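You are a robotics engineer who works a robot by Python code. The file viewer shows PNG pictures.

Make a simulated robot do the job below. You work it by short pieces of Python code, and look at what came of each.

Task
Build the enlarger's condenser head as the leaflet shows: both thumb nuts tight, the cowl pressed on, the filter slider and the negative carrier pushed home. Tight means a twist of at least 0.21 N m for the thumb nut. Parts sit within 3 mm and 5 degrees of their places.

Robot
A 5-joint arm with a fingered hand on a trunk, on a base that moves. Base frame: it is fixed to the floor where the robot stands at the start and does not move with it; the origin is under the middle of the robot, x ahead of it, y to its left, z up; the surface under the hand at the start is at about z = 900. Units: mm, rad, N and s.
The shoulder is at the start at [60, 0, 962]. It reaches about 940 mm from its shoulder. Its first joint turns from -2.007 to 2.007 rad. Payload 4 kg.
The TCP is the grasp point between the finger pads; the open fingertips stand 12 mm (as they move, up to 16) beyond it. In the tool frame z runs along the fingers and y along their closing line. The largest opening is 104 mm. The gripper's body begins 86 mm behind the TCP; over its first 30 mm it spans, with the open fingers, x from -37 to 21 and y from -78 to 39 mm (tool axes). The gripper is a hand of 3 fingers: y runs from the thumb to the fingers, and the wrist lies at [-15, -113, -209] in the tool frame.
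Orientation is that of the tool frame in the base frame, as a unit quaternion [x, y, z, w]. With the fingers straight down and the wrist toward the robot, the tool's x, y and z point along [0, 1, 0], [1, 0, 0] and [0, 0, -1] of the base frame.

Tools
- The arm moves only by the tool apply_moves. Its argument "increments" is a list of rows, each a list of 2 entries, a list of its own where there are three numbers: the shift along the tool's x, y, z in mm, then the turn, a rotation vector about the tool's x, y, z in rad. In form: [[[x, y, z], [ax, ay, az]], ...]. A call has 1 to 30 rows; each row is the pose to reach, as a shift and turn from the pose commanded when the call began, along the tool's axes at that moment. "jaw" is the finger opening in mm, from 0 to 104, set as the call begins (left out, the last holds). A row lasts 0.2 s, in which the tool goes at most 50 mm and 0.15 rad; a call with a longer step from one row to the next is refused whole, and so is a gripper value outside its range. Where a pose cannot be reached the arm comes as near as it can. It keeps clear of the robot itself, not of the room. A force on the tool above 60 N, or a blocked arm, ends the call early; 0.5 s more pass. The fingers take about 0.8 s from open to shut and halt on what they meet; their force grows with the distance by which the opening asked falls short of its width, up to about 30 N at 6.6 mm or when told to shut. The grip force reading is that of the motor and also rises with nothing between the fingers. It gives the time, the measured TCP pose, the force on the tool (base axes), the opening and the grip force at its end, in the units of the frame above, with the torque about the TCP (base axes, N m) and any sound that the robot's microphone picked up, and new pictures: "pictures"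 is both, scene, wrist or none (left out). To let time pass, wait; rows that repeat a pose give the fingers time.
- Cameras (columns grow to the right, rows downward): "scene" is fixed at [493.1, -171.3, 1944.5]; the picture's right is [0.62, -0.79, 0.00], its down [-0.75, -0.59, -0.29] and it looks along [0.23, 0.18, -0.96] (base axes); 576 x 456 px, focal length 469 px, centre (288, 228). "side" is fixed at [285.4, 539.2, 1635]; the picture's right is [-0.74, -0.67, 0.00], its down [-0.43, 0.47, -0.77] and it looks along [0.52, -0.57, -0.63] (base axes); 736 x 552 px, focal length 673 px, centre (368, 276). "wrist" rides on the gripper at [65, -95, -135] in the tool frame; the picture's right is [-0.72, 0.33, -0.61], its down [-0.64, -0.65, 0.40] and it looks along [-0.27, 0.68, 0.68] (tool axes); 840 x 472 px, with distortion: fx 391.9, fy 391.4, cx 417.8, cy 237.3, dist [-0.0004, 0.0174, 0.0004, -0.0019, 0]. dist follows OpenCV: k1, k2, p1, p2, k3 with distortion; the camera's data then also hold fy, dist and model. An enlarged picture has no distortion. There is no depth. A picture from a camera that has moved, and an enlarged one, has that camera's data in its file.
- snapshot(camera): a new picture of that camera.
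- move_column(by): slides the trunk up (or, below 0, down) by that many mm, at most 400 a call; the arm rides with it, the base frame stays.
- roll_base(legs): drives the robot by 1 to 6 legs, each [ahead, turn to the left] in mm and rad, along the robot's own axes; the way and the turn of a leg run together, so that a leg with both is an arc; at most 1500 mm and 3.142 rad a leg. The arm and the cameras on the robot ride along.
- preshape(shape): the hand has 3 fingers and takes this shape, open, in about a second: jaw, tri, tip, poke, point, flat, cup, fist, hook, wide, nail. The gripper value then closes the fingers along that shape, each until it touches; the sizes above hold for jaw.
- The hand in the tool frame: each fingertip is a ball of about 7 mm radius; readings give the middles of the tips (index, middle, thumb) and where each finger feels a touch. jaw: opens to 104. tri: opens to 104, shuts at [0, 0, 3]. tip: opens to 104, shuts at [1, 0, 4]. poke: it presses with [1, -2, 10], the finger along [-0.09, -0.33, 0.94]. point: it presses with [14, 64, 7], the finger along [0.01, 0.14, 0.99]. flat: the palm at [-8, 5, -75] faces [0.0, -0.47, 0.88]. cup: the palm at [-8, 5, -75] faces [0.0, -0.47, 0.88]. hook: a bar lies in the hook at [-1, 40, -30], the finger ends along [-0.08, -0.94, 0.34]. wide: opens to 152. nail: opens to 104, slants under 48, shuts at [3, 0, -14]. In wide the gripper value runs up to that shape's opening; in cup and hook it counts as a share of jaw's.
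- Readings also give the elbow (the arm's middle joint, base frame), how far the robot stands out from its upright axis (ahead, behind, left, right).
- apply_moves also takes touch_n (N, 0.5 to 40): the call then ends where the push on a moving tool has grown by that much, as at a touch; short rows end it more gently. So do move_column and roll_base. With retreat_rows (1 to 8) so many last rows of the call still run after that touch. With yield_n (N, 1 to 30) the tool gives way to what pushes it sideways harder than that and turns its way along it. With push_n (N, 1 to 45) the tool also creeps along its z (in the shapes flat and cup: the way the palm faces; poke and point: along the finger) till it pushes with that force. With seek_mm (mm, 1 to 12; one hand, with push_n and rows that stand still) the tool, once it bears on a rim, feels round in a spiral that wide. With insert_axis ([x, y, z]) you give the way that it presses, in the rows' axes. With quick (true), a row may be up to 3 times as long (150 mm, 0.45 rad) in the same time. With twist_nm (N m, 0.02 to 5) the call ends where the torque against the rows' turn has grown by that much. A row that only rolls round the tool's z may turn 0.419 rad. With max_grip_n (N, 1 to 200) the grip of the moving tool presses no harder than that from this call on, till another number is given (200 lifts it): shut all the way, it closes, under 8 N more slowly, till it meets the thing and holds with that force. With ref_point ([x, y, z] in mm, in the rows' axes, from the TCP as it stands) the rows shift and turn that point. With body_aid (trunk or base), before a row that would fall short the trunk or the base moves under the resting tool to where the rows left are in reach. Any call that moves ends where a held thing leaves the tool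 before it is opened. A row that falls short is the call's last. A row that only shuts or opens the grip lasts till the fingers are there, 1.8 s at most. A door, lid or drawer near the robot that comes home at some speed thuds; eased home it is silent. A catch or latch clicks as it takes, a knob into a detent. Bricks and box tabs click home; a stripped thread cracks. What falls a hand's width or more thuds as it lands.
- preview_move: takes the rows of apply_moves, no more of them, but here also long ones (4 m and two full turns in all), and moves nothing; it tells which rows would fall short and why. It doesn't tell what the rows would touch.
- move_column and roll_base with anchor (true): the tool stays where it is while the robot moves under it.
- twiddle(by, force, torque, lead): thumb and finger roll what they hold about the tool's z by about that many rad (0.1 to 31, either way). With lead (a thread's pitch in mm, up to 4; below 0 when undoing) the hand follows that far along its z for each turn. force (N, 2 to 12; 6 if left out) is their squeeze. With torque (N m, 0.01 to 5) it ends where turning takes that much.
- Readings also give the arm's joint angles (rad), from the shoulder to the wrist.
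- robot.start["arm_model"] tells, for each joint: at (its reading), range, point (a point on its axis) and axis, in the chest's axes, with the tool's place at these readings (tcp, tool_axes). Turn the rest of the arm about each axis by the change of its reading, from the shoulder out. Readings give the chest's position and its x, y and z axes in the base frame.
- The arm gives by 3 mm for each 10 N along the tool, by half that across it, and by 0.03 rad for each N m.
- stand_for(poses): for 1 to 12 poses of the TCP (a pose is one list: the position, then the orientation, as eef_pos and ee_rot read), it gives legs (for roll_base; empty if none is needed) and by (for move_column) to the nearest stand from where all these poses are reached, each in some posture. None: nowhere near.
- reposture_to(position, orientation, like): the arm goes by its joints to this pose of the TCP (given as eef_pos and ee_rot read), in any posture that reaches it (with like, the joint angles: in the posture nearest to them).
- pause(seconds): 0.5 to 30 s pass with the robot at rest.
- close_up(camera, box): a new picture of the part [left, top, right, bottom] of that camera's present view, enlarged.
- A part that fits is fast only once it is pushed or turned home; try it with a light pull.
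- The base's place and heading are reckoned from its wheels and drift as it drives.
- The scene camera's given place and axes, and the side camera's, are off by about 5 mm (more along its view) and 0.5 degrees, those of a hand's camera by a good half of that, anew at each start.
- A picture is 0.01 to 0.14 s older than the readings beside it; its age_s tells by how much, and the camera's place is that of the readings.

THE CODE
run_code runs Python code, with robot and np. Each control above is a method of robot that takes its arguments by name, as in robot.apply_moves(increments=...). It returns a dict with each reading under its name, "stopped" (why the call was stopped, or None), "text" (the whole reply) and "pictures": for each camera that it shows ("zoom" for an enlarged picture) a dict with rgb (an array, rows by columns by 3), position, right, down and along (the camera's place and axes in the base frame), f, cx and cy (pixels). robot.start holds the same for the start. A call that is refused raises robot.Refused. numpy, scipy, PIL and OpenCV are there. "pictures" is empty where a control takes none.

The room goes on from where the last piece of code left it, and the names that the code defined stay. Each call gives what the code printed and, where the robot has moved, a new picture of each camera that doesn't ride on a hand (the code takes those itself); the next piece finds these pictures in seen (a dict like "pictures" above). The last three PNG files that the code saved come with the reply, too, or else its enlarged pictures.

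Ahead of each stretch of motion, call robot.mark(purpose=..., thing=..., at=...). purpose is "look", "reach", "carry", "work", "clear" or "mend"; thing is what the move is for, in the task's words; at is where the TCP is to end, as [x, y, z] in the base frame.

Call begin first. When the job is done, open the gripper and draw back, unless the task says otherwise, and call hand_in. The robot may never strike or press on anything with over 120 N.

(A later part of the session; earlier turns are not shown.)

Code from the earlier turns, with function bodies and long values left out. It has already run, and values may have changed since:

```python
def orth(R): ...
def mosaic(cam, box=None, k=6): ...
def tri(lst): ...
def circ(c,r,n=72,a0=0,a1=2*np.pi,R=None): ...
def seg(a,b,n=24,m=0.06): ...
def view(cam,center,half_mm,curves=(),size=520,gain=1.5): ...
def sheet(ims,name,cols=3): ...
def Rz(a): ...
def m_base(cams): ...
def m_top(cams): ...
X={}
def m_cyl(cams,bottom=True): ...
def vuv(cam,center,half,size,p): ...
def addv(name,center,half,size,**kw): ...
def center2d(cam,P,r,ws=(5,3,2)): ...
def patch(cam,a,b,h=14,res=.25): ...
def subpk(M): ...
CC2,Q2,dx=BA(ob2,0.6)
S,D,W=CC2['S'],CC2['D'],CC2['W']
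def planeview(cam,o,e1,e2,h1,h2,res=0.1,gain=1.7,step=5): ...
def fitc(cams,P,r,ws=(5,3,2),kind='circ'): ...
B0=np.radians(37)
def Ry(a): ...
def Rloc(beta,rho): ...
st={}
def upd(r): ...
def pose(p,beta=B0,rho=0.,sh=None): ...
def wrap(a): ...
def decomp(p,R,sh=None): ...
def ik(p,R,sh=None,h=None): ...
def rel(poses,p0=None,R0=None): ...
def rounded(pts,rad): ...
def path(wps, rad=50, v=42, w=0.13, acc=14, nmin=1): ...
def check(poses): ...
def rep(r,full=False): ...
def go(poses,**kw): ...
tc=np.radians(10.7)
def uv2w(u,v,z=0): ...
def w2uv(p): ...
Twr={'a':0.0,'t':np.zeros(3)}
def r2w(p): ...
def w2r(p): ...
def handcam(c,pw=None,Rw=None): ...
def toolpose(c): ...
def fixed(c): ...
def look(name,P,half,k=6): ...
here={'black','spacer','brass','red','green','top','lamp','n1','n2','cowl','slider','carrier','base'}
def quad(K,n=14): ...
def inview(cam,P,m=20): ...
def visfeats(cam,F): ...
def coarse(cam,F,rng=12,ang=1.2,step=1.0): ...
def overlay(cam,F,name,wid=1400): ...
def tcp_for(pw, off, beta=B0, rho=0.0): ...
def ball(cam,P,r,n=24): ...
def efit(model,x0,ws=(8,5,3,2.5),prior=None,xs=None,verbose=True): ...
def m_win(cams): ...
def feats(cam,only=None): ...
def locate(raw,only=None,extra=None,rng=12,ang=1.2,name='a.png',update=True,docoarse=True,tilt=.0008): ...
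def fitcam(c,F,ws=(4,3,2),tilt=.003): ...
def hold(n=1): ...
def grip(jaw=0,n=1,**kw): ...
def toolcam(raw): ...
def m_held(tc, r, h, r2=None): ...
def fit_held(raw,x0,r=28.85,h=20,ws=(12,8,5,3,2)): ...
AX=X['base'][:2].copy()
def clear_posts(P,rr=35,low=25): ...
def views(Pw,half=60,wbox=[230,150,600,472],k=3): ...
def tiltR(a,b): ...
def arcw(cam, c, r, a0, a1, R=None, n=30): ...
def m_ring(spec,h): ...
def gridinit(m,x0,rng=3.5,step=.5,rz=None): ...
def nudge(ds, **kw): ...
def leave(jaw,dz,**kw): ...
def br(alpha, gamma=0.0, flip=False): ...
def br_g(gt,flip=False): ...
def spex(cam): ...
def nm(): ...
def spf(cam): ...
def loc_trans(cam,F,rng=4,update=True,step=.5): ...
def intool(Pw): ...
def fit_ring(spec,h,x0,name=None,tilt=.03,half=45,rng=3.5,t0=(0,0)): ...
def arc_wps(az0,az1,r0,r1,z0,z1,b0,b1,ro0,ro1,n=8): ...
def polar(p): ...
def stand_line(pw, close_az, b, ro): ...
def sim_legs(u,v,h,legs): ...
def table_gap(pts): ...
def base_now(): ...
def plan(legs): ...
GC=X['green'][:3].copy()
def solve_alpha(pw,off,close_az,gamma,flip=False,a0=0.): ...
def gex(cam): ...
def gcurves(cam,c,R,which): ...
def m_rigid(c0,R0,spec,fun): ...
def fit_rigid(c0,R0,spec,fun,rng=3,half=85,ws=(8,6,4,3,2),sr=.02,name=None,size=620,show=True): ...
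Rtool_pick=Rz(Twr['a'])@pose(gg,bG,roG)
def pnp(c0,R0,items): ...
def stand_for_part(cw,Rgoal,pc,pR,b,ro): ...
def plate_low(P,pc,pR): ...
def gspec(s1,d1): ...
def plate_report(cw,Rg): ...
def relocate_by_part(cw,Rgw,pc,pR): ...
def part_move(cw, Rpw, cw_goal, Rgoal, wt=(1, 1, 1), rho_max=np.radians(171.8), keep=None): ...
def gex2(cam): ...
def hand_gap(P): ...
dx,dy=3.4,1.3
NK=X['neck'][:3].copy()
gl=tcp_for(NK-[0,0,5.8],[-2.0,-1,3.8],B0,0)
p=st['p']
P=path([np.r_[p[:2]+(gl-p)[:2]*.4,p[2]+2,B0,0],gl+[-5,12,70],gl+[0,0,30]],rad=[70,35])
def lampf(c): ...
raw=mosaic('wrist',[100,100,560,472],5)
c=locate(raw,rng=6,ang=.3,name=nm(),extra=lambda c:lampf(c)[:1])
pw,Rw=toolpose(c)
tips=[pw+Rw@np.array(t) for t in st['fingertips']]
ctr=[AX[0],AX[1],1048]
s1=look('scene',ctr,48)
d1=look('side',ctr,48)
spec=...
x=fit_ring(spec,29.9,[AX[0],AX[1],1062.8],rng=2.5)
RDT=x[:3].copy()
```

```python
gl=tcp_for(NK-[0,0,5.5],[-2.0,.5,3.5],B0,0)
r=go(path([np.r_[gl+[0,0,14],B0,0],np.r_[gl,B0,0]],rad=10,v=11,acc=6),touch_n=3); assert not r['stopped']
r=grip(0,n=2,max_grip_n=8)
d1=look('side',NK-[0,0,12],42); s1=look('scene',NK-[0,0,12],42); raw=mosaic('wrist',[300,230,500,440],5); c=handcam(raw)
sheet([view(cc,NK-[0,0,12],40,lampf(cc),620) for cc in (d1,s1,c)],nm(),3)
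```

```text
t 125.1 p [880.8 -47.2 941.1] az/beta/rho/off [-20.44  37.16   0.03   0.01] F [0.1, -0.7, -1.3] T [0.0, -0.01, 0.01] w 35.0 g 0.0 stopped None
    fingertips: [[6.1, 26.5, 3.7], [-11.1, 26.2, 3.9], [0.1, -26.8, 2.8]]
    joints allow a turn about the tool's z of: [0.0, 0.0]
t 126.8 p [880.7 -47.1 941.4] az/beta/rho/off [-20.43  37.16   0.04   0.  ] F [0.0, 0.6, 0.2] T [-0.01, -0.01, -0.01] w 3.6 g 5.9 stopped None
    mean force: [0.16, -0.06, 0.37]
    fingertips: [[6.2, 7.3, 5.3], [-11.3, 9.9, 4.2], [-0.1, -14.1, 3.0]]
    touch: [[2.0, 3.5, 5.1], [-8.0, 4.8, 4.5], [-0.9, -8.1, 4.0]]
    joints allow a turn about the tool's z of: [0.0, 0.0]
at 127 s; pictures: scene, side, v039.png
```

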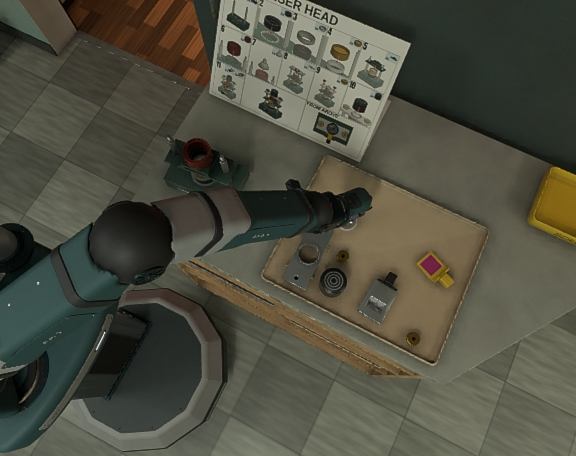

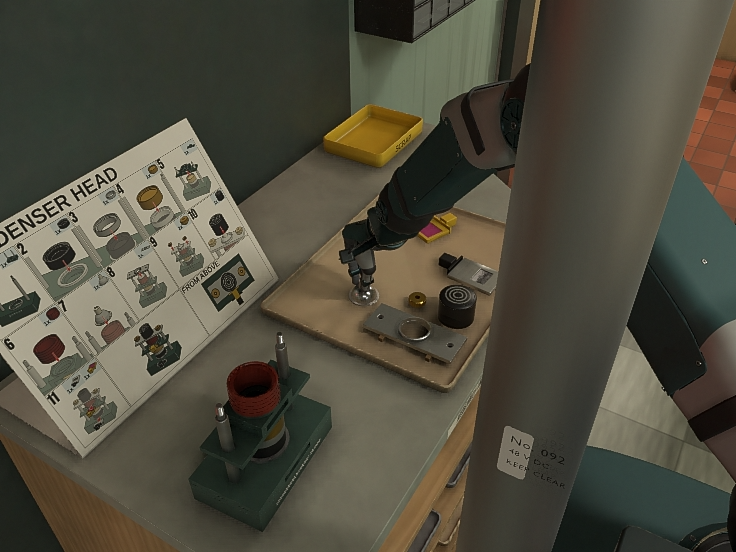

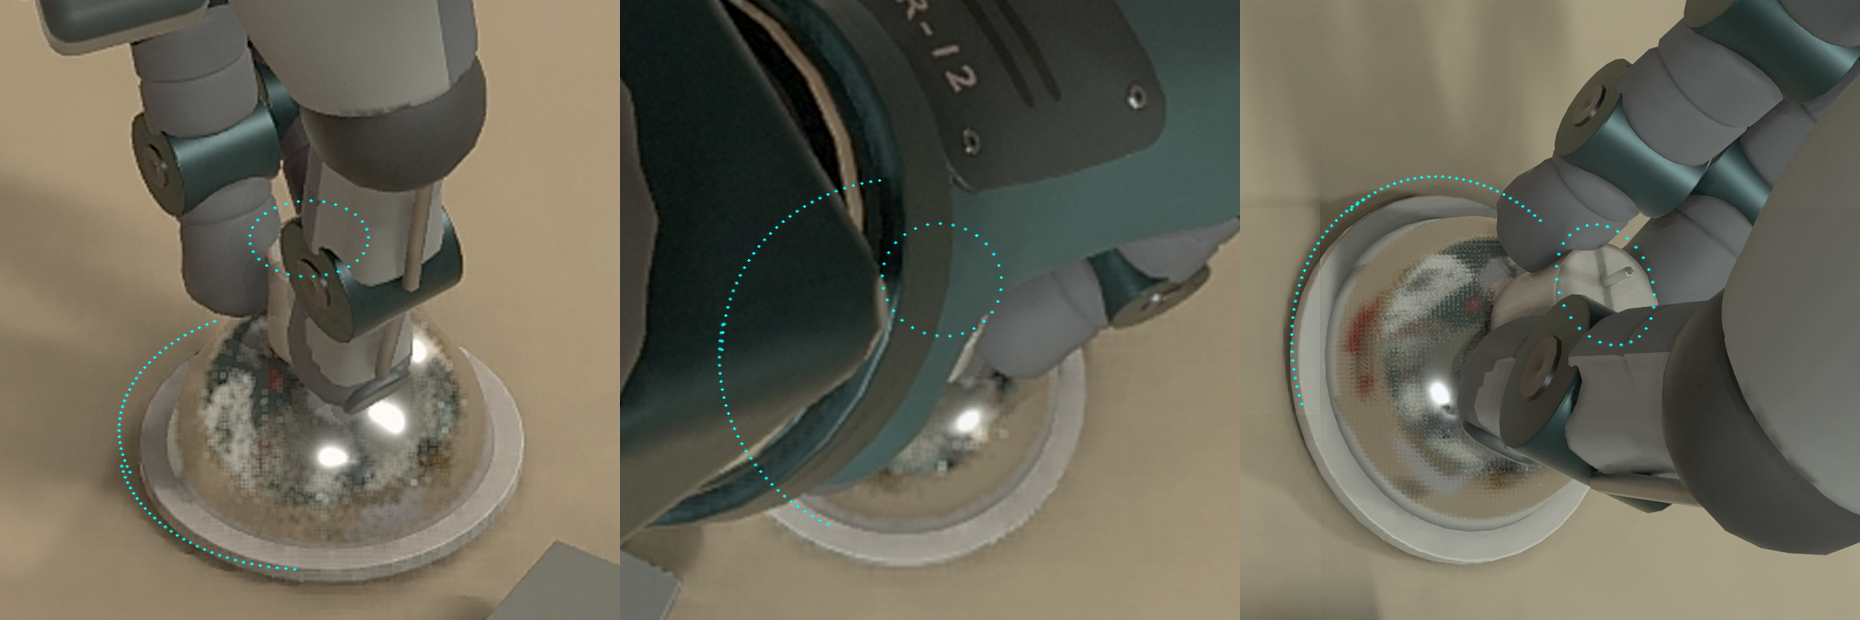

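```python
here.discard('lamp'); off=np.array([-3,-2.5,34.0]); _,b,ro,_=decomp(st['p'],st['R'])
Twr['a']=np.radians(-3.0); Twr['t']=np.array([728.38,245.81,1062.94])+Rz(Twr['a'])@(np.array([1.0,1.3,0]))+[0,0,-5.5]-Rz(Twr['a'])@np.array([745.1,263.1,1054.7])
g=tcp_for([AX[0],AX[1]+.4,1063+9],off,b,ro)
robot.mark(purpose='carry',thing='lamp',at=(g-[0,0,13]).tolist())
p=st['p']; top=1142
P=path([p+[-3,5,70],np.r_[g[:2]+(p-g)[:2]*.45,top],np.r_[g[:2],top],np.r_[g,b,ro]],rad=[45,70,25],v=38); assert check(P); assert clear_posts(P,28,36)>8
r=go(P)
ctr=[AX[0],AX[1],1075]
s1=look('scene',ctr,46); d1=look('side',ctr,46); raw=mosaic('wrist',[150,100,520,472],3); c=handcam(raw)
sheet([view(cc,ctr,44,[circ(RDT,28.85),circ([AX[0],AX[1],1074.6],24.9)],620,2) for cc in (s1,d1,c)],nm())
```

```text
rows 15 ok jmin [-1.45  0.27  1.41  0.06  0.  ] jmax [-0.96  1.    2.1   0.2   0.  ] dmax 577
post clearance 22
t 130.3 p [ 745.   262.9 1103.1] az/beta/rho/off [ 7.76 37.25  0.01  0.07] F [0.0, -0.1, -0.5] T [0.03, 0.03, 0.0] w 4.1 g 7.4 stopped None
    fingertips: [[5.6, 8.6, 4.6], [-11.3, 9.9, 4.2], [0.4, -13.0, 3.0]]
    touch: [[2.2, 5.2, 5.3], [-8.3, 6.7, 4.2], [-0.9, -8.1, 3.4]]
    joints allow a turn about the tool's z of: [0.0, 0.0]
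at 130 s; pictures: scene, side, v040.png
```

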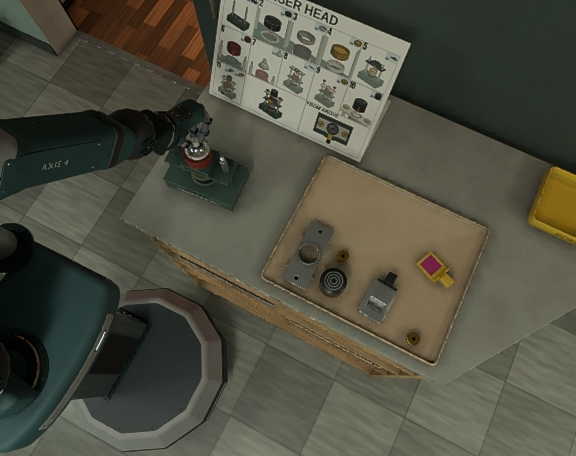

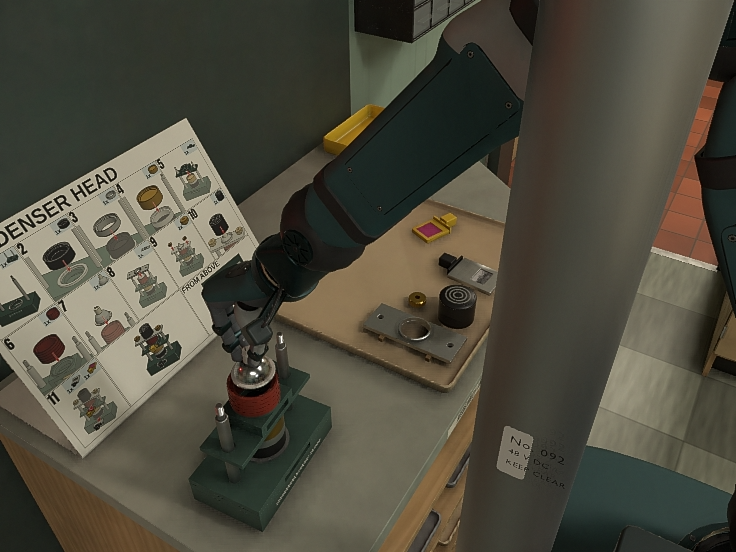

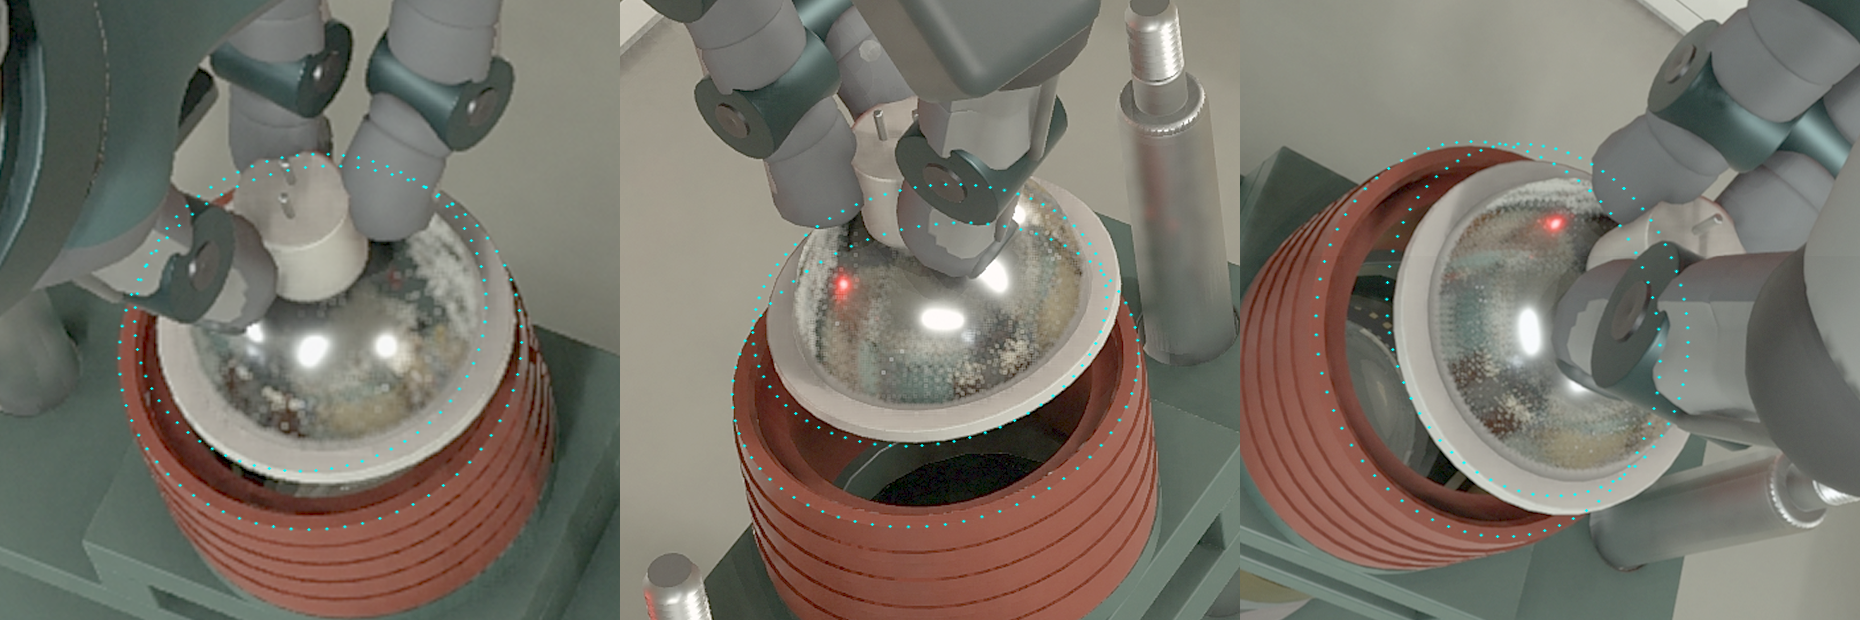

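```python
c=loc_trans(c,[arcw(c,RDT,28.85,-125,-15),arcw(c,RDT,26.75,-125,-15),arcw(c,RDT-[0,0,29.9],28.85,-60,-10)],rng=4)
n1=tri([(s1,vuv(s1,ctr,44,620,(288,198))),(d1,vuv(d1,ctr,44,620,(900-620,140)))]); print('neck top approx',n1)
def lspec(s1,d1,c=None):
    sp=[(d1,24.96,2.6,-70,70),(d1,24.9,0,-120,-75),(d1,24.9,0,75,140),(s1,24.96,2.6,-55,60),(s1,24.9,0,65,125),(s1,7.75,-32.1,-60,60),(s1,7.87,-32.1,120,240)]
    if c is not None: sp+=[(c,24.96,2.6,-70,70),(c,24.9,0,-135,-75)]
    return sp
best=None
for t0 in [(-.05,.05),(-.1,.08),(-.08,.03),(-.03,.1),(-.12,.12)]:
    m=m_ring(lspec(s1,d1,c),2.6); x=gridinit(m,[AX[0]-1,AX[1]-2,1074,*t0],4); x1=x.copy()
    x=efit(m,x,ws=(12,8,6,4,3,2),prior=lambda x:np.r_[(x[:3]-x1[:3])*.1,(x[3:]-t0)/.1],xs=[1,1,1,.03,.03]); print(x[:3],np.degrees(x[3:]))
x=fit_ring(lspec(s1,d1,c),2.6,x[:3],t0=tuple(x[3:]),rng=.5,half=38)
```

```text
med res 0.24 px n 90 inl 0.96
  shift [ 0.88 -0.13  0.56] tool in world [ 730.22  246.73 1106.4 ]
neck top approx [ 731.08  243.33 1106.35]
  med res 0.31 px n 237 inl 0.84
[ 729.92  241.52 1074.4 ] [-2.41  1.81]
  med res 0.31 px n 237 inl 0.84
[ 729.92  241.52 1074.4 ] [-2.41  1.81]
  med res 0.31 px n 237 inl 0.84
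[ 729.92  241.52 1074.4 ] [-2.41  1.81]
  med res 0.30 px n 237 inl 0.83
[ 729.92  241.52 1074.39] [-2.42  1.83]
  med res 0.31 px n 241 inl 0.80
[ 729.78  241.49 1074.38] [-2.49  2.38]
  med res 0.30 px n 237 inl 0.83
ring top [ 729.92  241.52 1074.39] off axis [ 1.37 -3.34] tilt [-2.42  1.83] in tool [-5.21 -0.87 31.99]
at 130 s; pictures: v041.png
```

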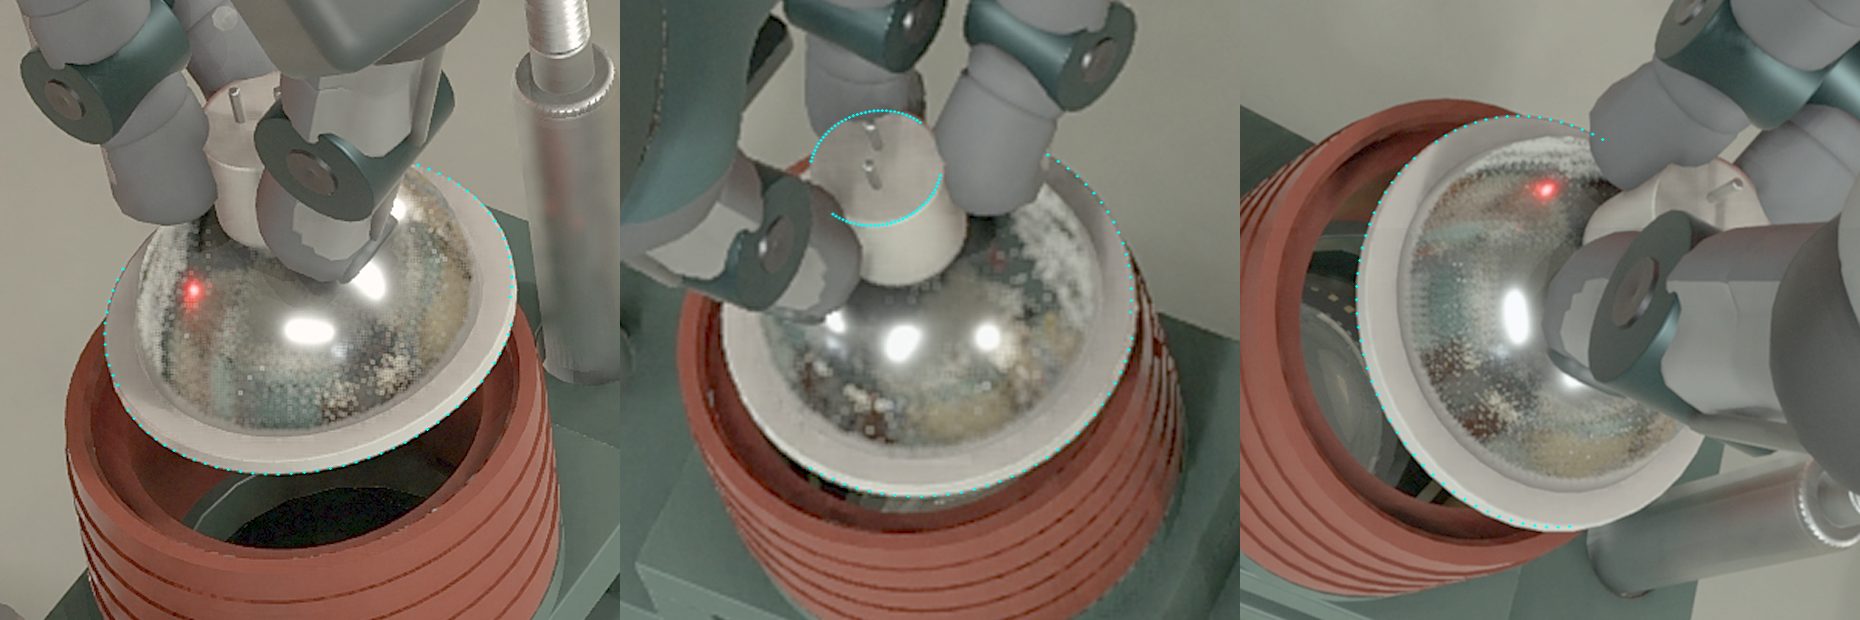

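```python
d=part_move(x[:3],tiltR(x[3],x[4]),np.array([728.45,245.35,1061.9]),np.eye(3),wt=(1,1,1e-3))
dz=d[2]; rows=[np.r_[d[:2]*f,z,d[3:]*f] for f,z in [(.6,-1.5),(1,-4),(1,-6.5),(1,-9),(1,-11),(1,dz)]]
r=nudge(rows,touch_n=5)
ctr=[AX[0],AX[1],1068]
s1=look('scene',ctr,46); d1=look('side',ctr,46)
def lspec2(s1,d1): return [(d1,24.9,0,-120,-75),(d1,24.9,0,75,140),(s1,24.9,0,65,125),(s1,7.75,-32.1,-60,60),(s1,7.87,-32.1,120,240)]
x=fit_ring(lspec2(s1,d1),2.6,[728.45,245.4,1062],rng=2.5,half=38)
```

```text
move [ -2.31   2.5  -12.31] [2.08 3.56] left (part axes, deg) [-0.   -0.   -2.74]
t 131.8 p [ 743.1  266.1 1090.3] az/beta/rho/off [ 7.88 39.26  3.3   0.1 ] F [-0.3, 1.0, 2.9] T [0.0, -0.01, -0.01] w 5.0 g 7.9 stopped None
    fingertips: [[5.5, 6.2, 4.9], [-11.3, 9.9, 4.2], [0.4, -13.0, 3.0]]
    touch: [[2.6, 4.7, 5.3], [-7.9, 6.2, 4.3], [-1.0, -8.7, 2.7]]
    joints allow a turn about the tool's z of: [0.0, 0.0]
  med res 0.38 px n 111 inl 0.78
ring top [ 728.89  245.95 1062.5 ] off axis [0.33 1.09] tilt [-0.63 -0.31] in tool [-5.26 -0.96 30.91]
at 132 s; pictures: scene, side, v042.png
```

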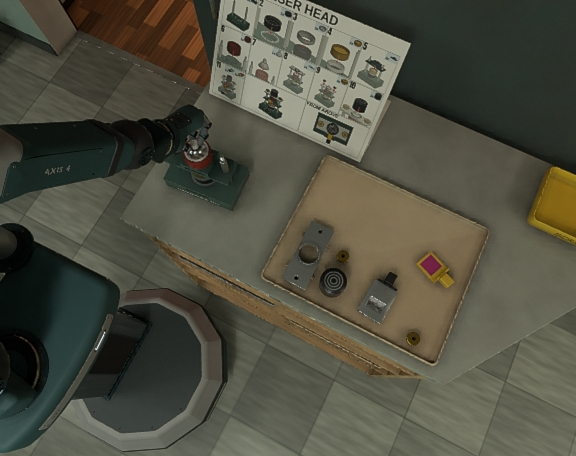

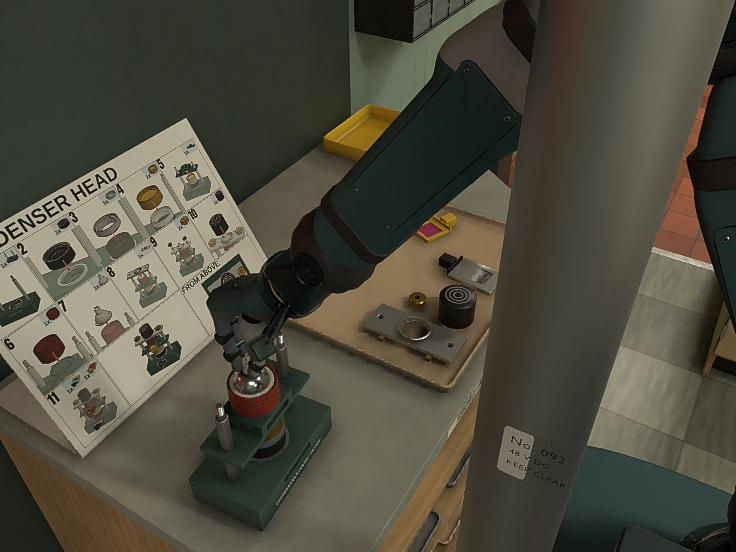

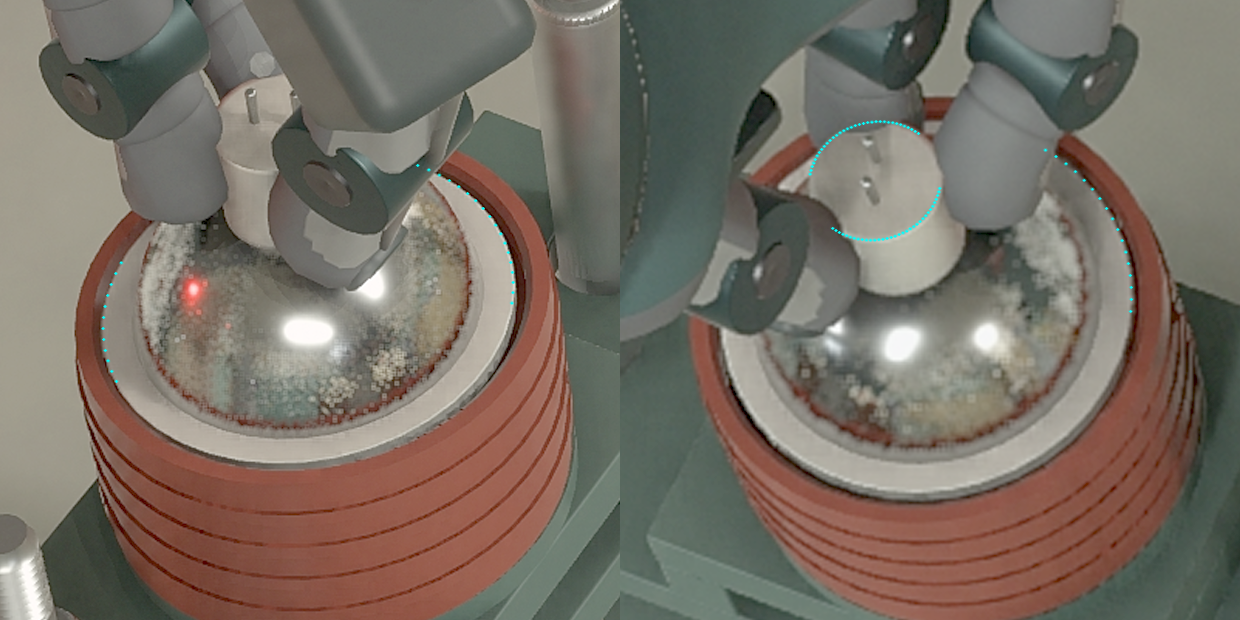

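```python
def hit_tool_plane(cam,uv,pw,Rw,xplane):
    o=Rw.T@(cam.pos-pw); d=Rw.T@cam.ray(uv); return o+d*(xplane-o[0])/d[0]
Rw=Rtool_pick; pw=GC-Rw@np.array([-1.5,-2,7.])
for n,q in [('DIP',(482,388)),('PIP',(540,352)),('MCP',(520,232))]: print(n,hit_tool_plane(S,vuv(S,GC,82,620,q),pw,Rw,-20))
for n,q in [('PIP',(1048-620,163)),('MCP',(1050-620,62))]: print('side',n,hit_tool_plane(D,vuv(D,GC,82,620,q),pw,Rw,-20))
xt=X['top']; Rtp=Rz(xt[3])
print('cowl in plate frame',Rtp.T@(np.r_[X['cowlb'][:2],956]-xt[:3]),'nut',Rtp.T@(Q2['n1']-xt[:3]))
R,w,az=stand_line(xt[:3]+Rtp@[15,0,0],xt[3]-np.pi/2,B0,0); print('wrist uv',w2uv(w),np.degrees(az-tc))
u,v,h=base_now(); print(u,v,np.degrees(h))
legs=[[-70,0],[-512,-np.pi-h],[-185,0],[0,np.radians(52)]]; pts=plan(legs)
```

```text
DIP [-20.    44.37 -12.06]
PIP [-20.    53.47 -39.3 ]
MCP [-20.    36.54 -94.8 ]
side PIP [-20.    43.98  -9.8 ]
side MCP [-20.   54.6 -35.6]
cowl in plate frame [-34.23 -75.65  30.98] nut [ 32.18 -69.92   0.64]
wrist uv [ 703.66  -75.26 1134.02] -90.05955706588108
244.92759980532358 205.44786581340227 -88.83132658228135
end [750.23 603.79] -128.0 shoulder [713.29 556.51] gap 12
at 132 s; pictures: none, as the robot has not moved
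```

```python
a0,r0=polar(st['p']); _,b,ro,_=decomp(st['p'],st['R'])
wp=[st['p']+[0,0,55]]+arc_wps(a0,st['h']+np.radians(38),r0,520,1150,1160,b,B0,ro,0,3)
robot.mark(purpose='clear',thing='lamp',at=wp[-1][:3].tolist())
P=hold()+path(wp,rad=[25,70,70],v=48,acc=16); assert check(P); assert clear_posts(P[3:],15,13)>8
r=go(P,jaw=70)
s1=look('scene',ctr,46); d1=look('side',ctr,46)
x=fit_ring([(d1,24.9,0,-120,-75),(d1,24.9,0,75,140),(d1,7.87,-32.1,100,260),(s1,24.9,0,65,295),(s1,7.87,-32.1,100,260)],2.6,[728.8,245.8,1062.3],rng=2,half=38); LP=x[:3].copy()
robot.mark(purpose='reach',thing='top plate',at=w2r(xt[:3]).tolist())
legs=[[-72,0],[-518,-np.pi-h],[-165,0],[0,np.radians(52)]]; pts=plan(legs)
r=upd(robot.roll_base(legs=legs)); rep(r); print(base_now()[:2],np.degrees(base_now()[2]))
raw=mosaic('wrist',[0,0,560,472],3); c=locate(raw,rng=30,ang=3,name=nm())
print(base_now()[:2],np.degrees(base_now()[2]),w2uv(r2w(st['sh'])))
```

```text
rows 13 ok jmin [-1.45  0.22  2.05 -0.04  0.  ] jmax [-0.63  0.35  2.14  0.21  0.06] dmax 424
post clearance 55
t 136.1 p [ 645.8 -135.3 1161.7] az/beta/rho/off [-38.81  37.     0.3   -0.22] F [0.0, 0.1, 0.8] T [0.0, 0.01, -0.01] w 69.7 g 0.1 stopped None
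    fingertips: [[6.2, 41.9, 3.8], [-10.6, 42.1, 4.6], [0.1, -43.2, 3.0]]
    joints allow a turn about the tool's z of: [0.0, 0.0]
  med res 0.40 px n 182 inl 0.87
ring top [ 728.03  245.37 1062.94] off axis [-0.53  0.51] tilt [-0.13 -0.41] in tool [ 368.87 -175.36  102.05]
end [734.22 609.47] -128.0 shoulder [697.28 562.19] gap 12
t 144.3 p [ 695.4  193.5 1161.3] az/beta/rho/off [-78.05  36.89  -0.17   0.14] F [0.2, -0.4, -0.4] T [0.0, -0.01, 0.0] w 69.7 g 0.0 stopped None
    fingertips: [[6.2, 41.9, 3.8], [-10.6, 42.1, 4.6], [0.1, -43.2, 3.0]]
    cut short: leg 2
(np.float64(735.5784522536172), np.float64(615.8184312682878)) -127.57871647061184
  coarse score 5.36 (median 2.53) a 0.60 d 7.0 13.0 2.0
  med res 0.39 px n 357 inl 0.89
  tool in world [ 671.84  168.53 1162.9 ] minus predicted [ -5.21 -11.49  -1.69] rot world/robot deg [-0.03 -0.18 -3.62]
(np.float64(734.444848664982), np.float64(605.0615860150938)) -128.19954409044766 [ 697.34  557.91 1250.57]
at 144 s; pictures: scene, side, v043.png, v044.png
```

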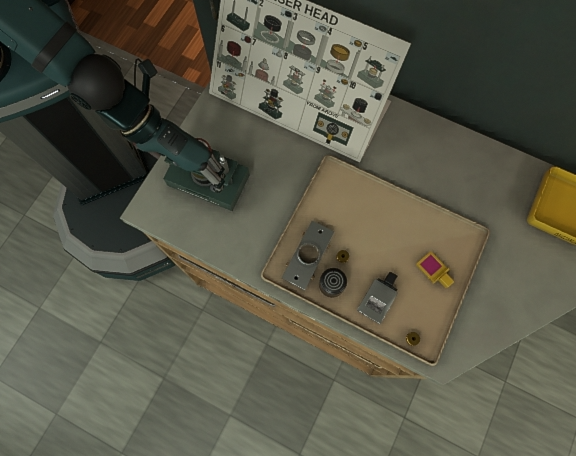

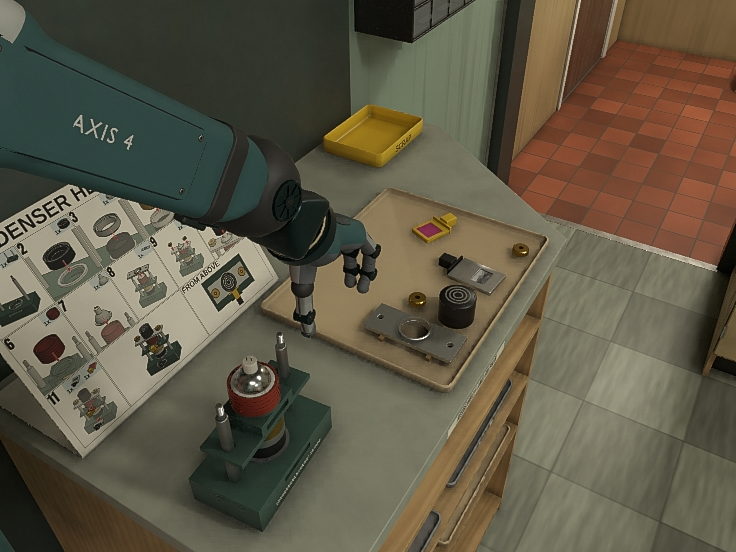

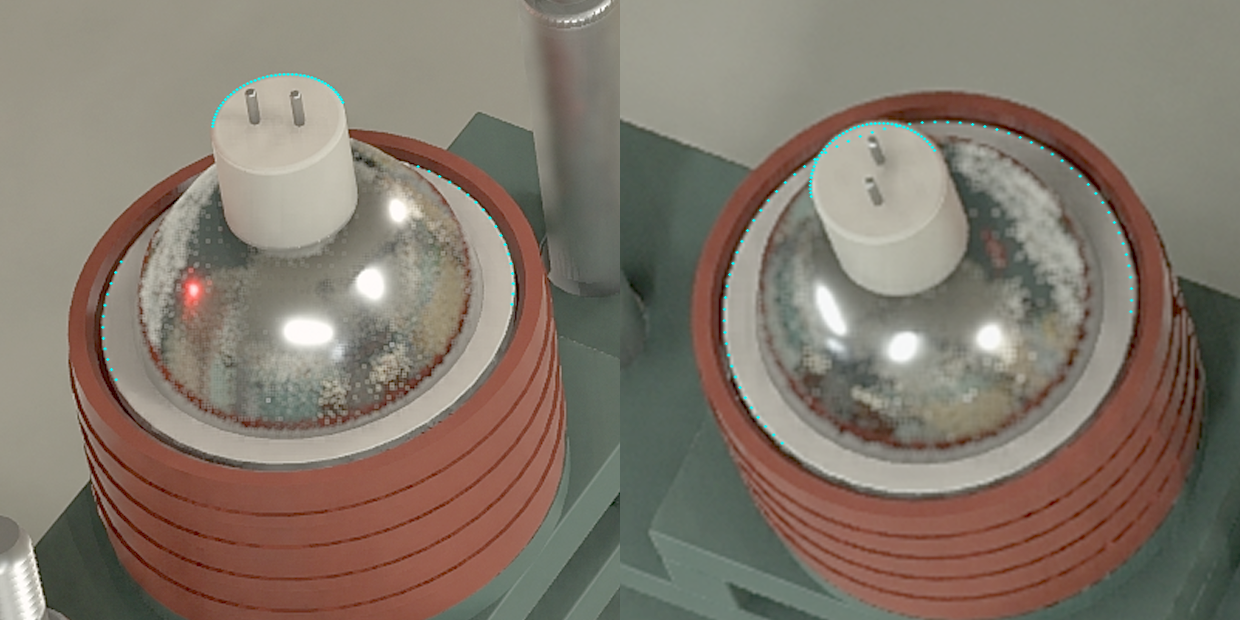

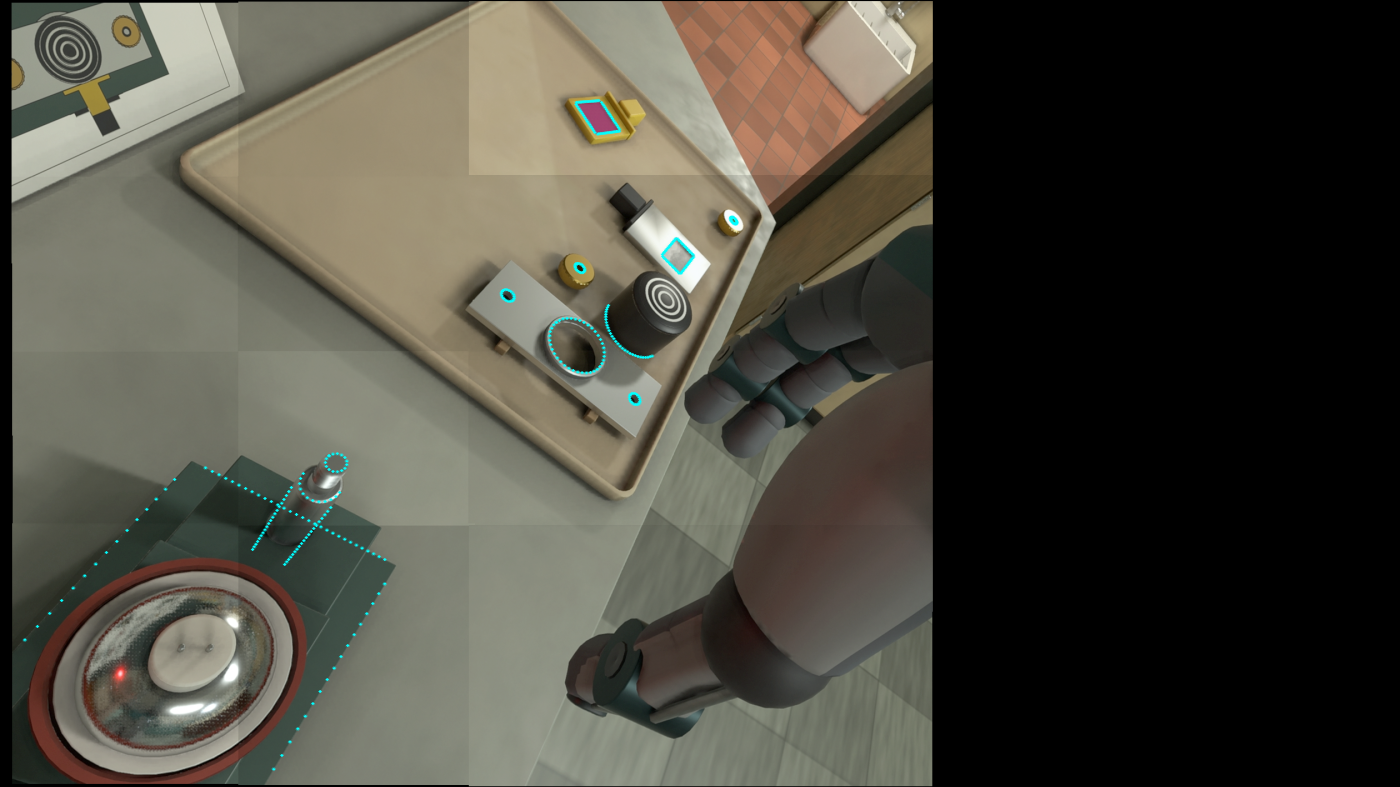

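```python
bT,roT=br(0,0.8); tpt=xt[:3]+Rtp@[12.5,0,-3.2]; toff=[-1.4,-1,3.5]
gt_=tcp_for(tpt,toff,bT,roT); d=(gt_-st['p'])[:2]; d/=np.linalg.norm(d)
P=path([np.r_[gt_[:2]-d*20,gt_[2]+115,bT,roT],np.r_[gt_+[0,0,48],bT,roT]],rad=55); assert check(P); print(hand_gap(P)); assert hand_gap(P).min()>25
r=go(P,jaw=70)
def tex(cam):
    c=xt[:3]; R=Rtp
    return [seg(c+R@[74.7,-28.8,0],c+R@[74.7,28.8,0],20),seg(c+R@[74.7,-28.8,0],c+R@[30,-28.8,0],16),seg(c+R@[74.7,28.8,-6],c+R@[48,28.8,-6],12)]
raw=mosaic('wrist',[100,100,560,472],5); c=locate(raw,rng=5,ang=.6,name=nm(),extra=tex)
pw,Rw=toolpose(c); tips=[pw+Rw@np.array(t) for t in st['fingertips']]
d1=look('side',pw-[0,0,15],70); s1=look('scene',pw-[0,0,15],70)
sheet([view(cc,pw-[0,0,15],68,[ball(cc,t,6.3) for t in tips],800) for cc in (d1,s1)],nm(),2)
```

```text
rows 10 ok jmin [-0.67  0.26  1.07  0.19 -0.  ] jmax [-0.63  1.13  2.03  0.28  0.  ] dmax 635
[117.49  70.22 237.75  51.65]
t 146.8 p [779.7 -22.8 972.3] az/beta/rho/off [-75.12  37.94   0.12   0.05] F [0.3, 0.2, -0.3] T [0.0, -0.01, 0.0] w 69.7 g 0.1 stopped None
    fingertips: [[6.2, 41.9, 3.8], [-10.6, 42.1, 4.6], [0.1, -43.2, 3.0]]
    joints allow a turn about the tool's z of: [0.0, 0.0]
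  coarse score 3.53 (median 1.88) a 0.60 d 3.0 0.0 -2.0
  med res 0.36 px n 162 inl 0.91
  tool in world [739.59 -53.07 975.6 ] minus predicted [-2.73 -0.42  1.7 ] rot world/robot deg [ 0.07 -0.08 -3.75]
at 147 s; pictures: scene, side, v045.png, v046.png
```

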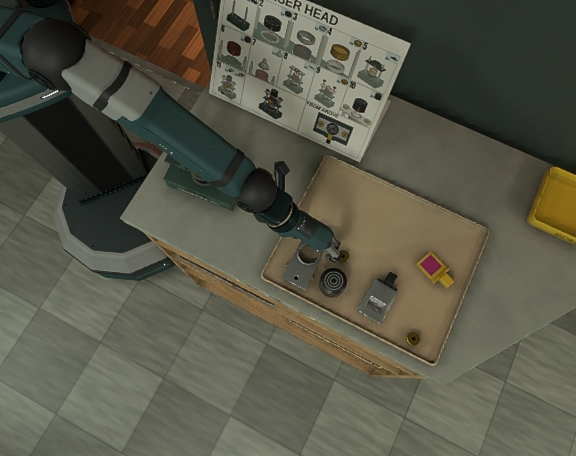

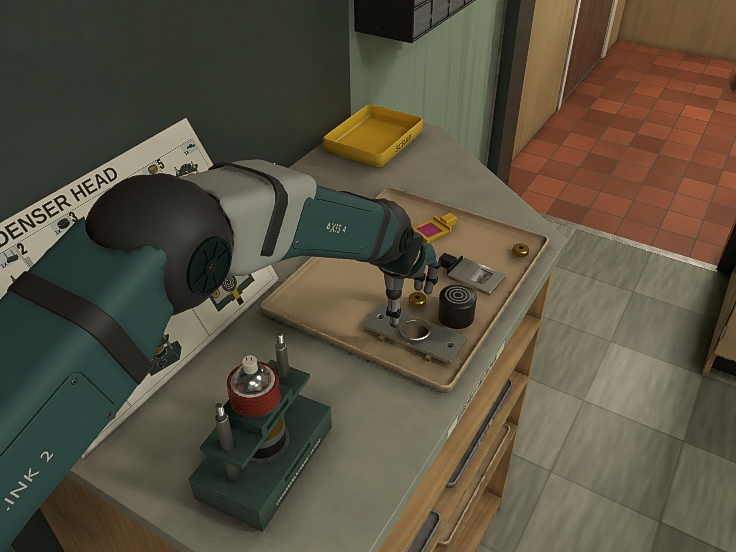

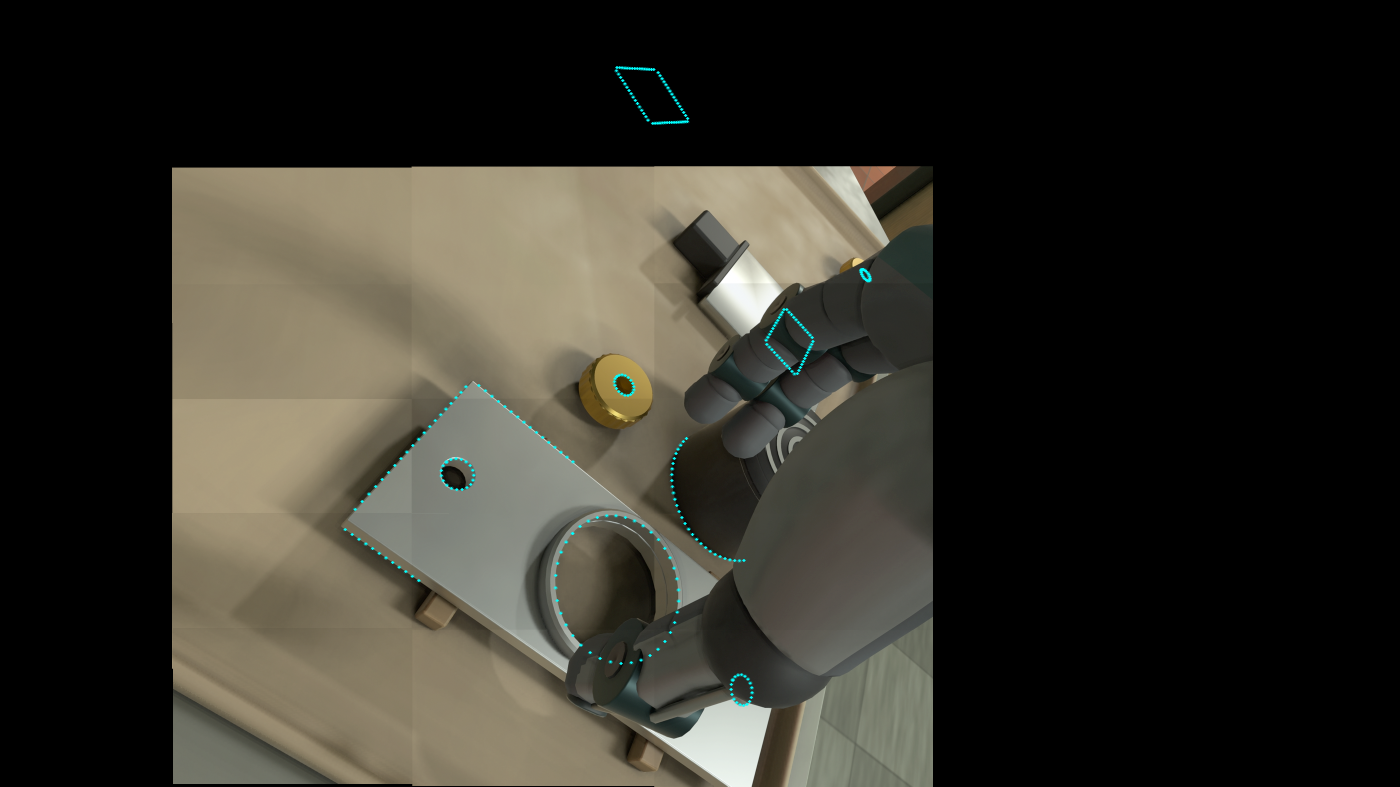

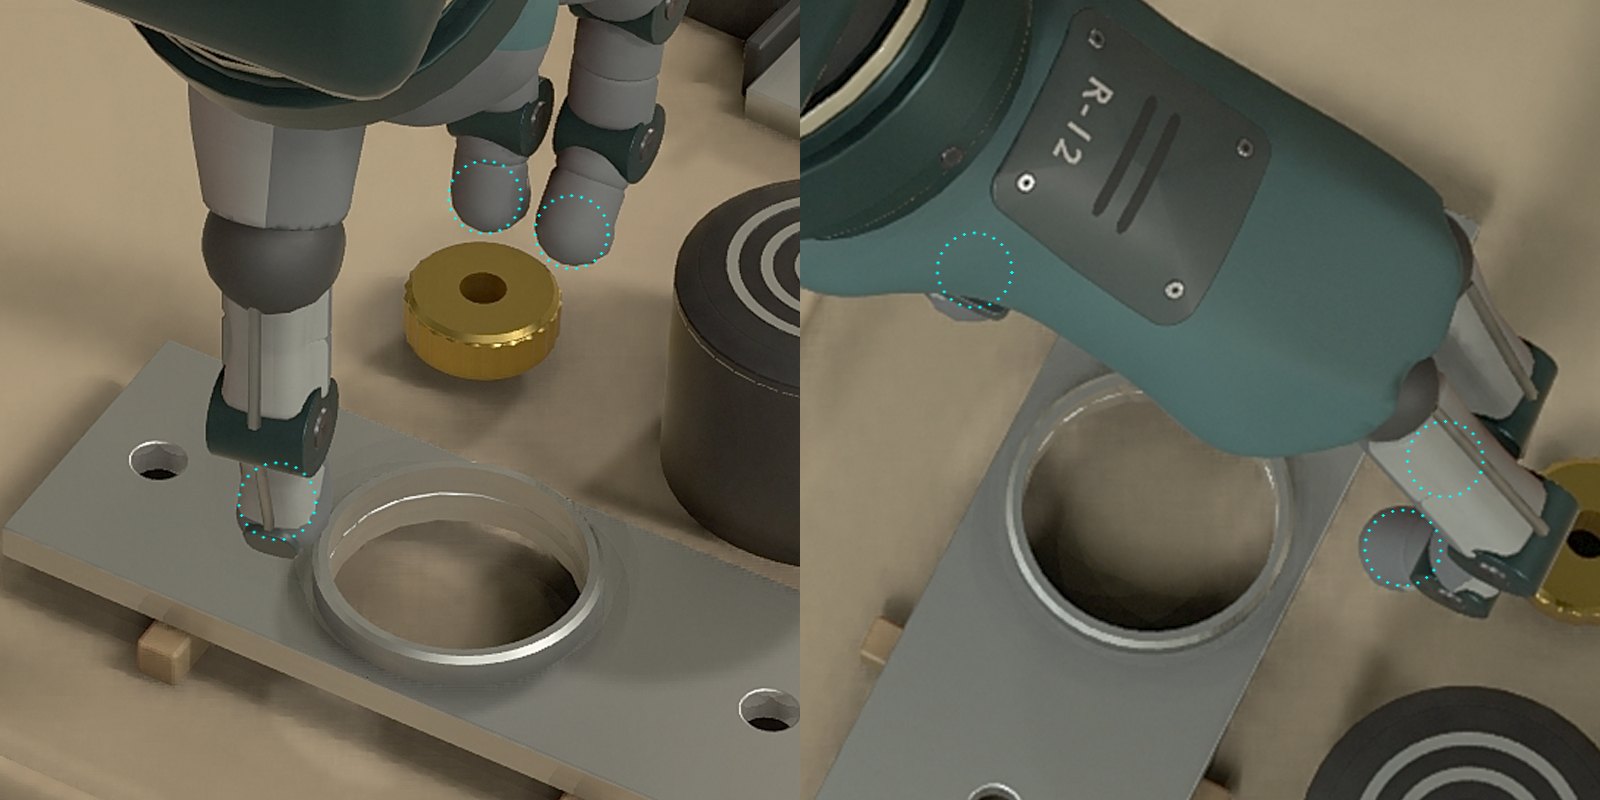

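```python
gt_=tcp_for(tpt,toff,bT,roT)
r=go(path([np.r_[gt_+[0,0,32],bT,roT],np.r_[gt_,bT,roT]],rad=14,v=11,acc=6),touch_n=3); assert not r['stopped']
raw=mosaic('wrist',[100,100,560,472],5); c=locate(raw,rng=4,ang=.3,name=nm(),extra=tex)
pw,Rw=toolpose(c); tips=[pw+Rw@np.array(t) for t in st['fingertips']]; print('tips in plate frame',[(Rtp.T@(t-xt[:3])).round(1).tolist() for t in tips])
```

```text
t 149.3 p [779.5 -24.2 922.3] az/beta/rho/off [-75.17  37.82   0.09   0.09] F [-0.2, 0.7, -0.4] T [0.01, -0.03, 0.02] w 69.7 g 0.1 stopped None
    fingertips: [[6.2, 41.9, 3.8], [-10.6, 42.1, 4.6], [0.1, -43.2, 3.0]]
    joints allow a turn about the tool's z of: [0.0, 0.0]
  coarse score 3.54 (median 2.29) a 0.30 d -1.0 -1.0 0.0
  med res 0.36 px n 137 inl 0.82
  tool in world [740.59 -53.84 925.73] minus predicted [1.3  0.62 0.13] rot world/robot deg [ 0.03 -0.06 -3.75]
tips in plate frame [[20.7, -44.0, -2.5], [3.9, -44.4, -3.3], [14.0, 41.0, -2.9]]
at 149 s; pictures: scene, side, v047.png
```

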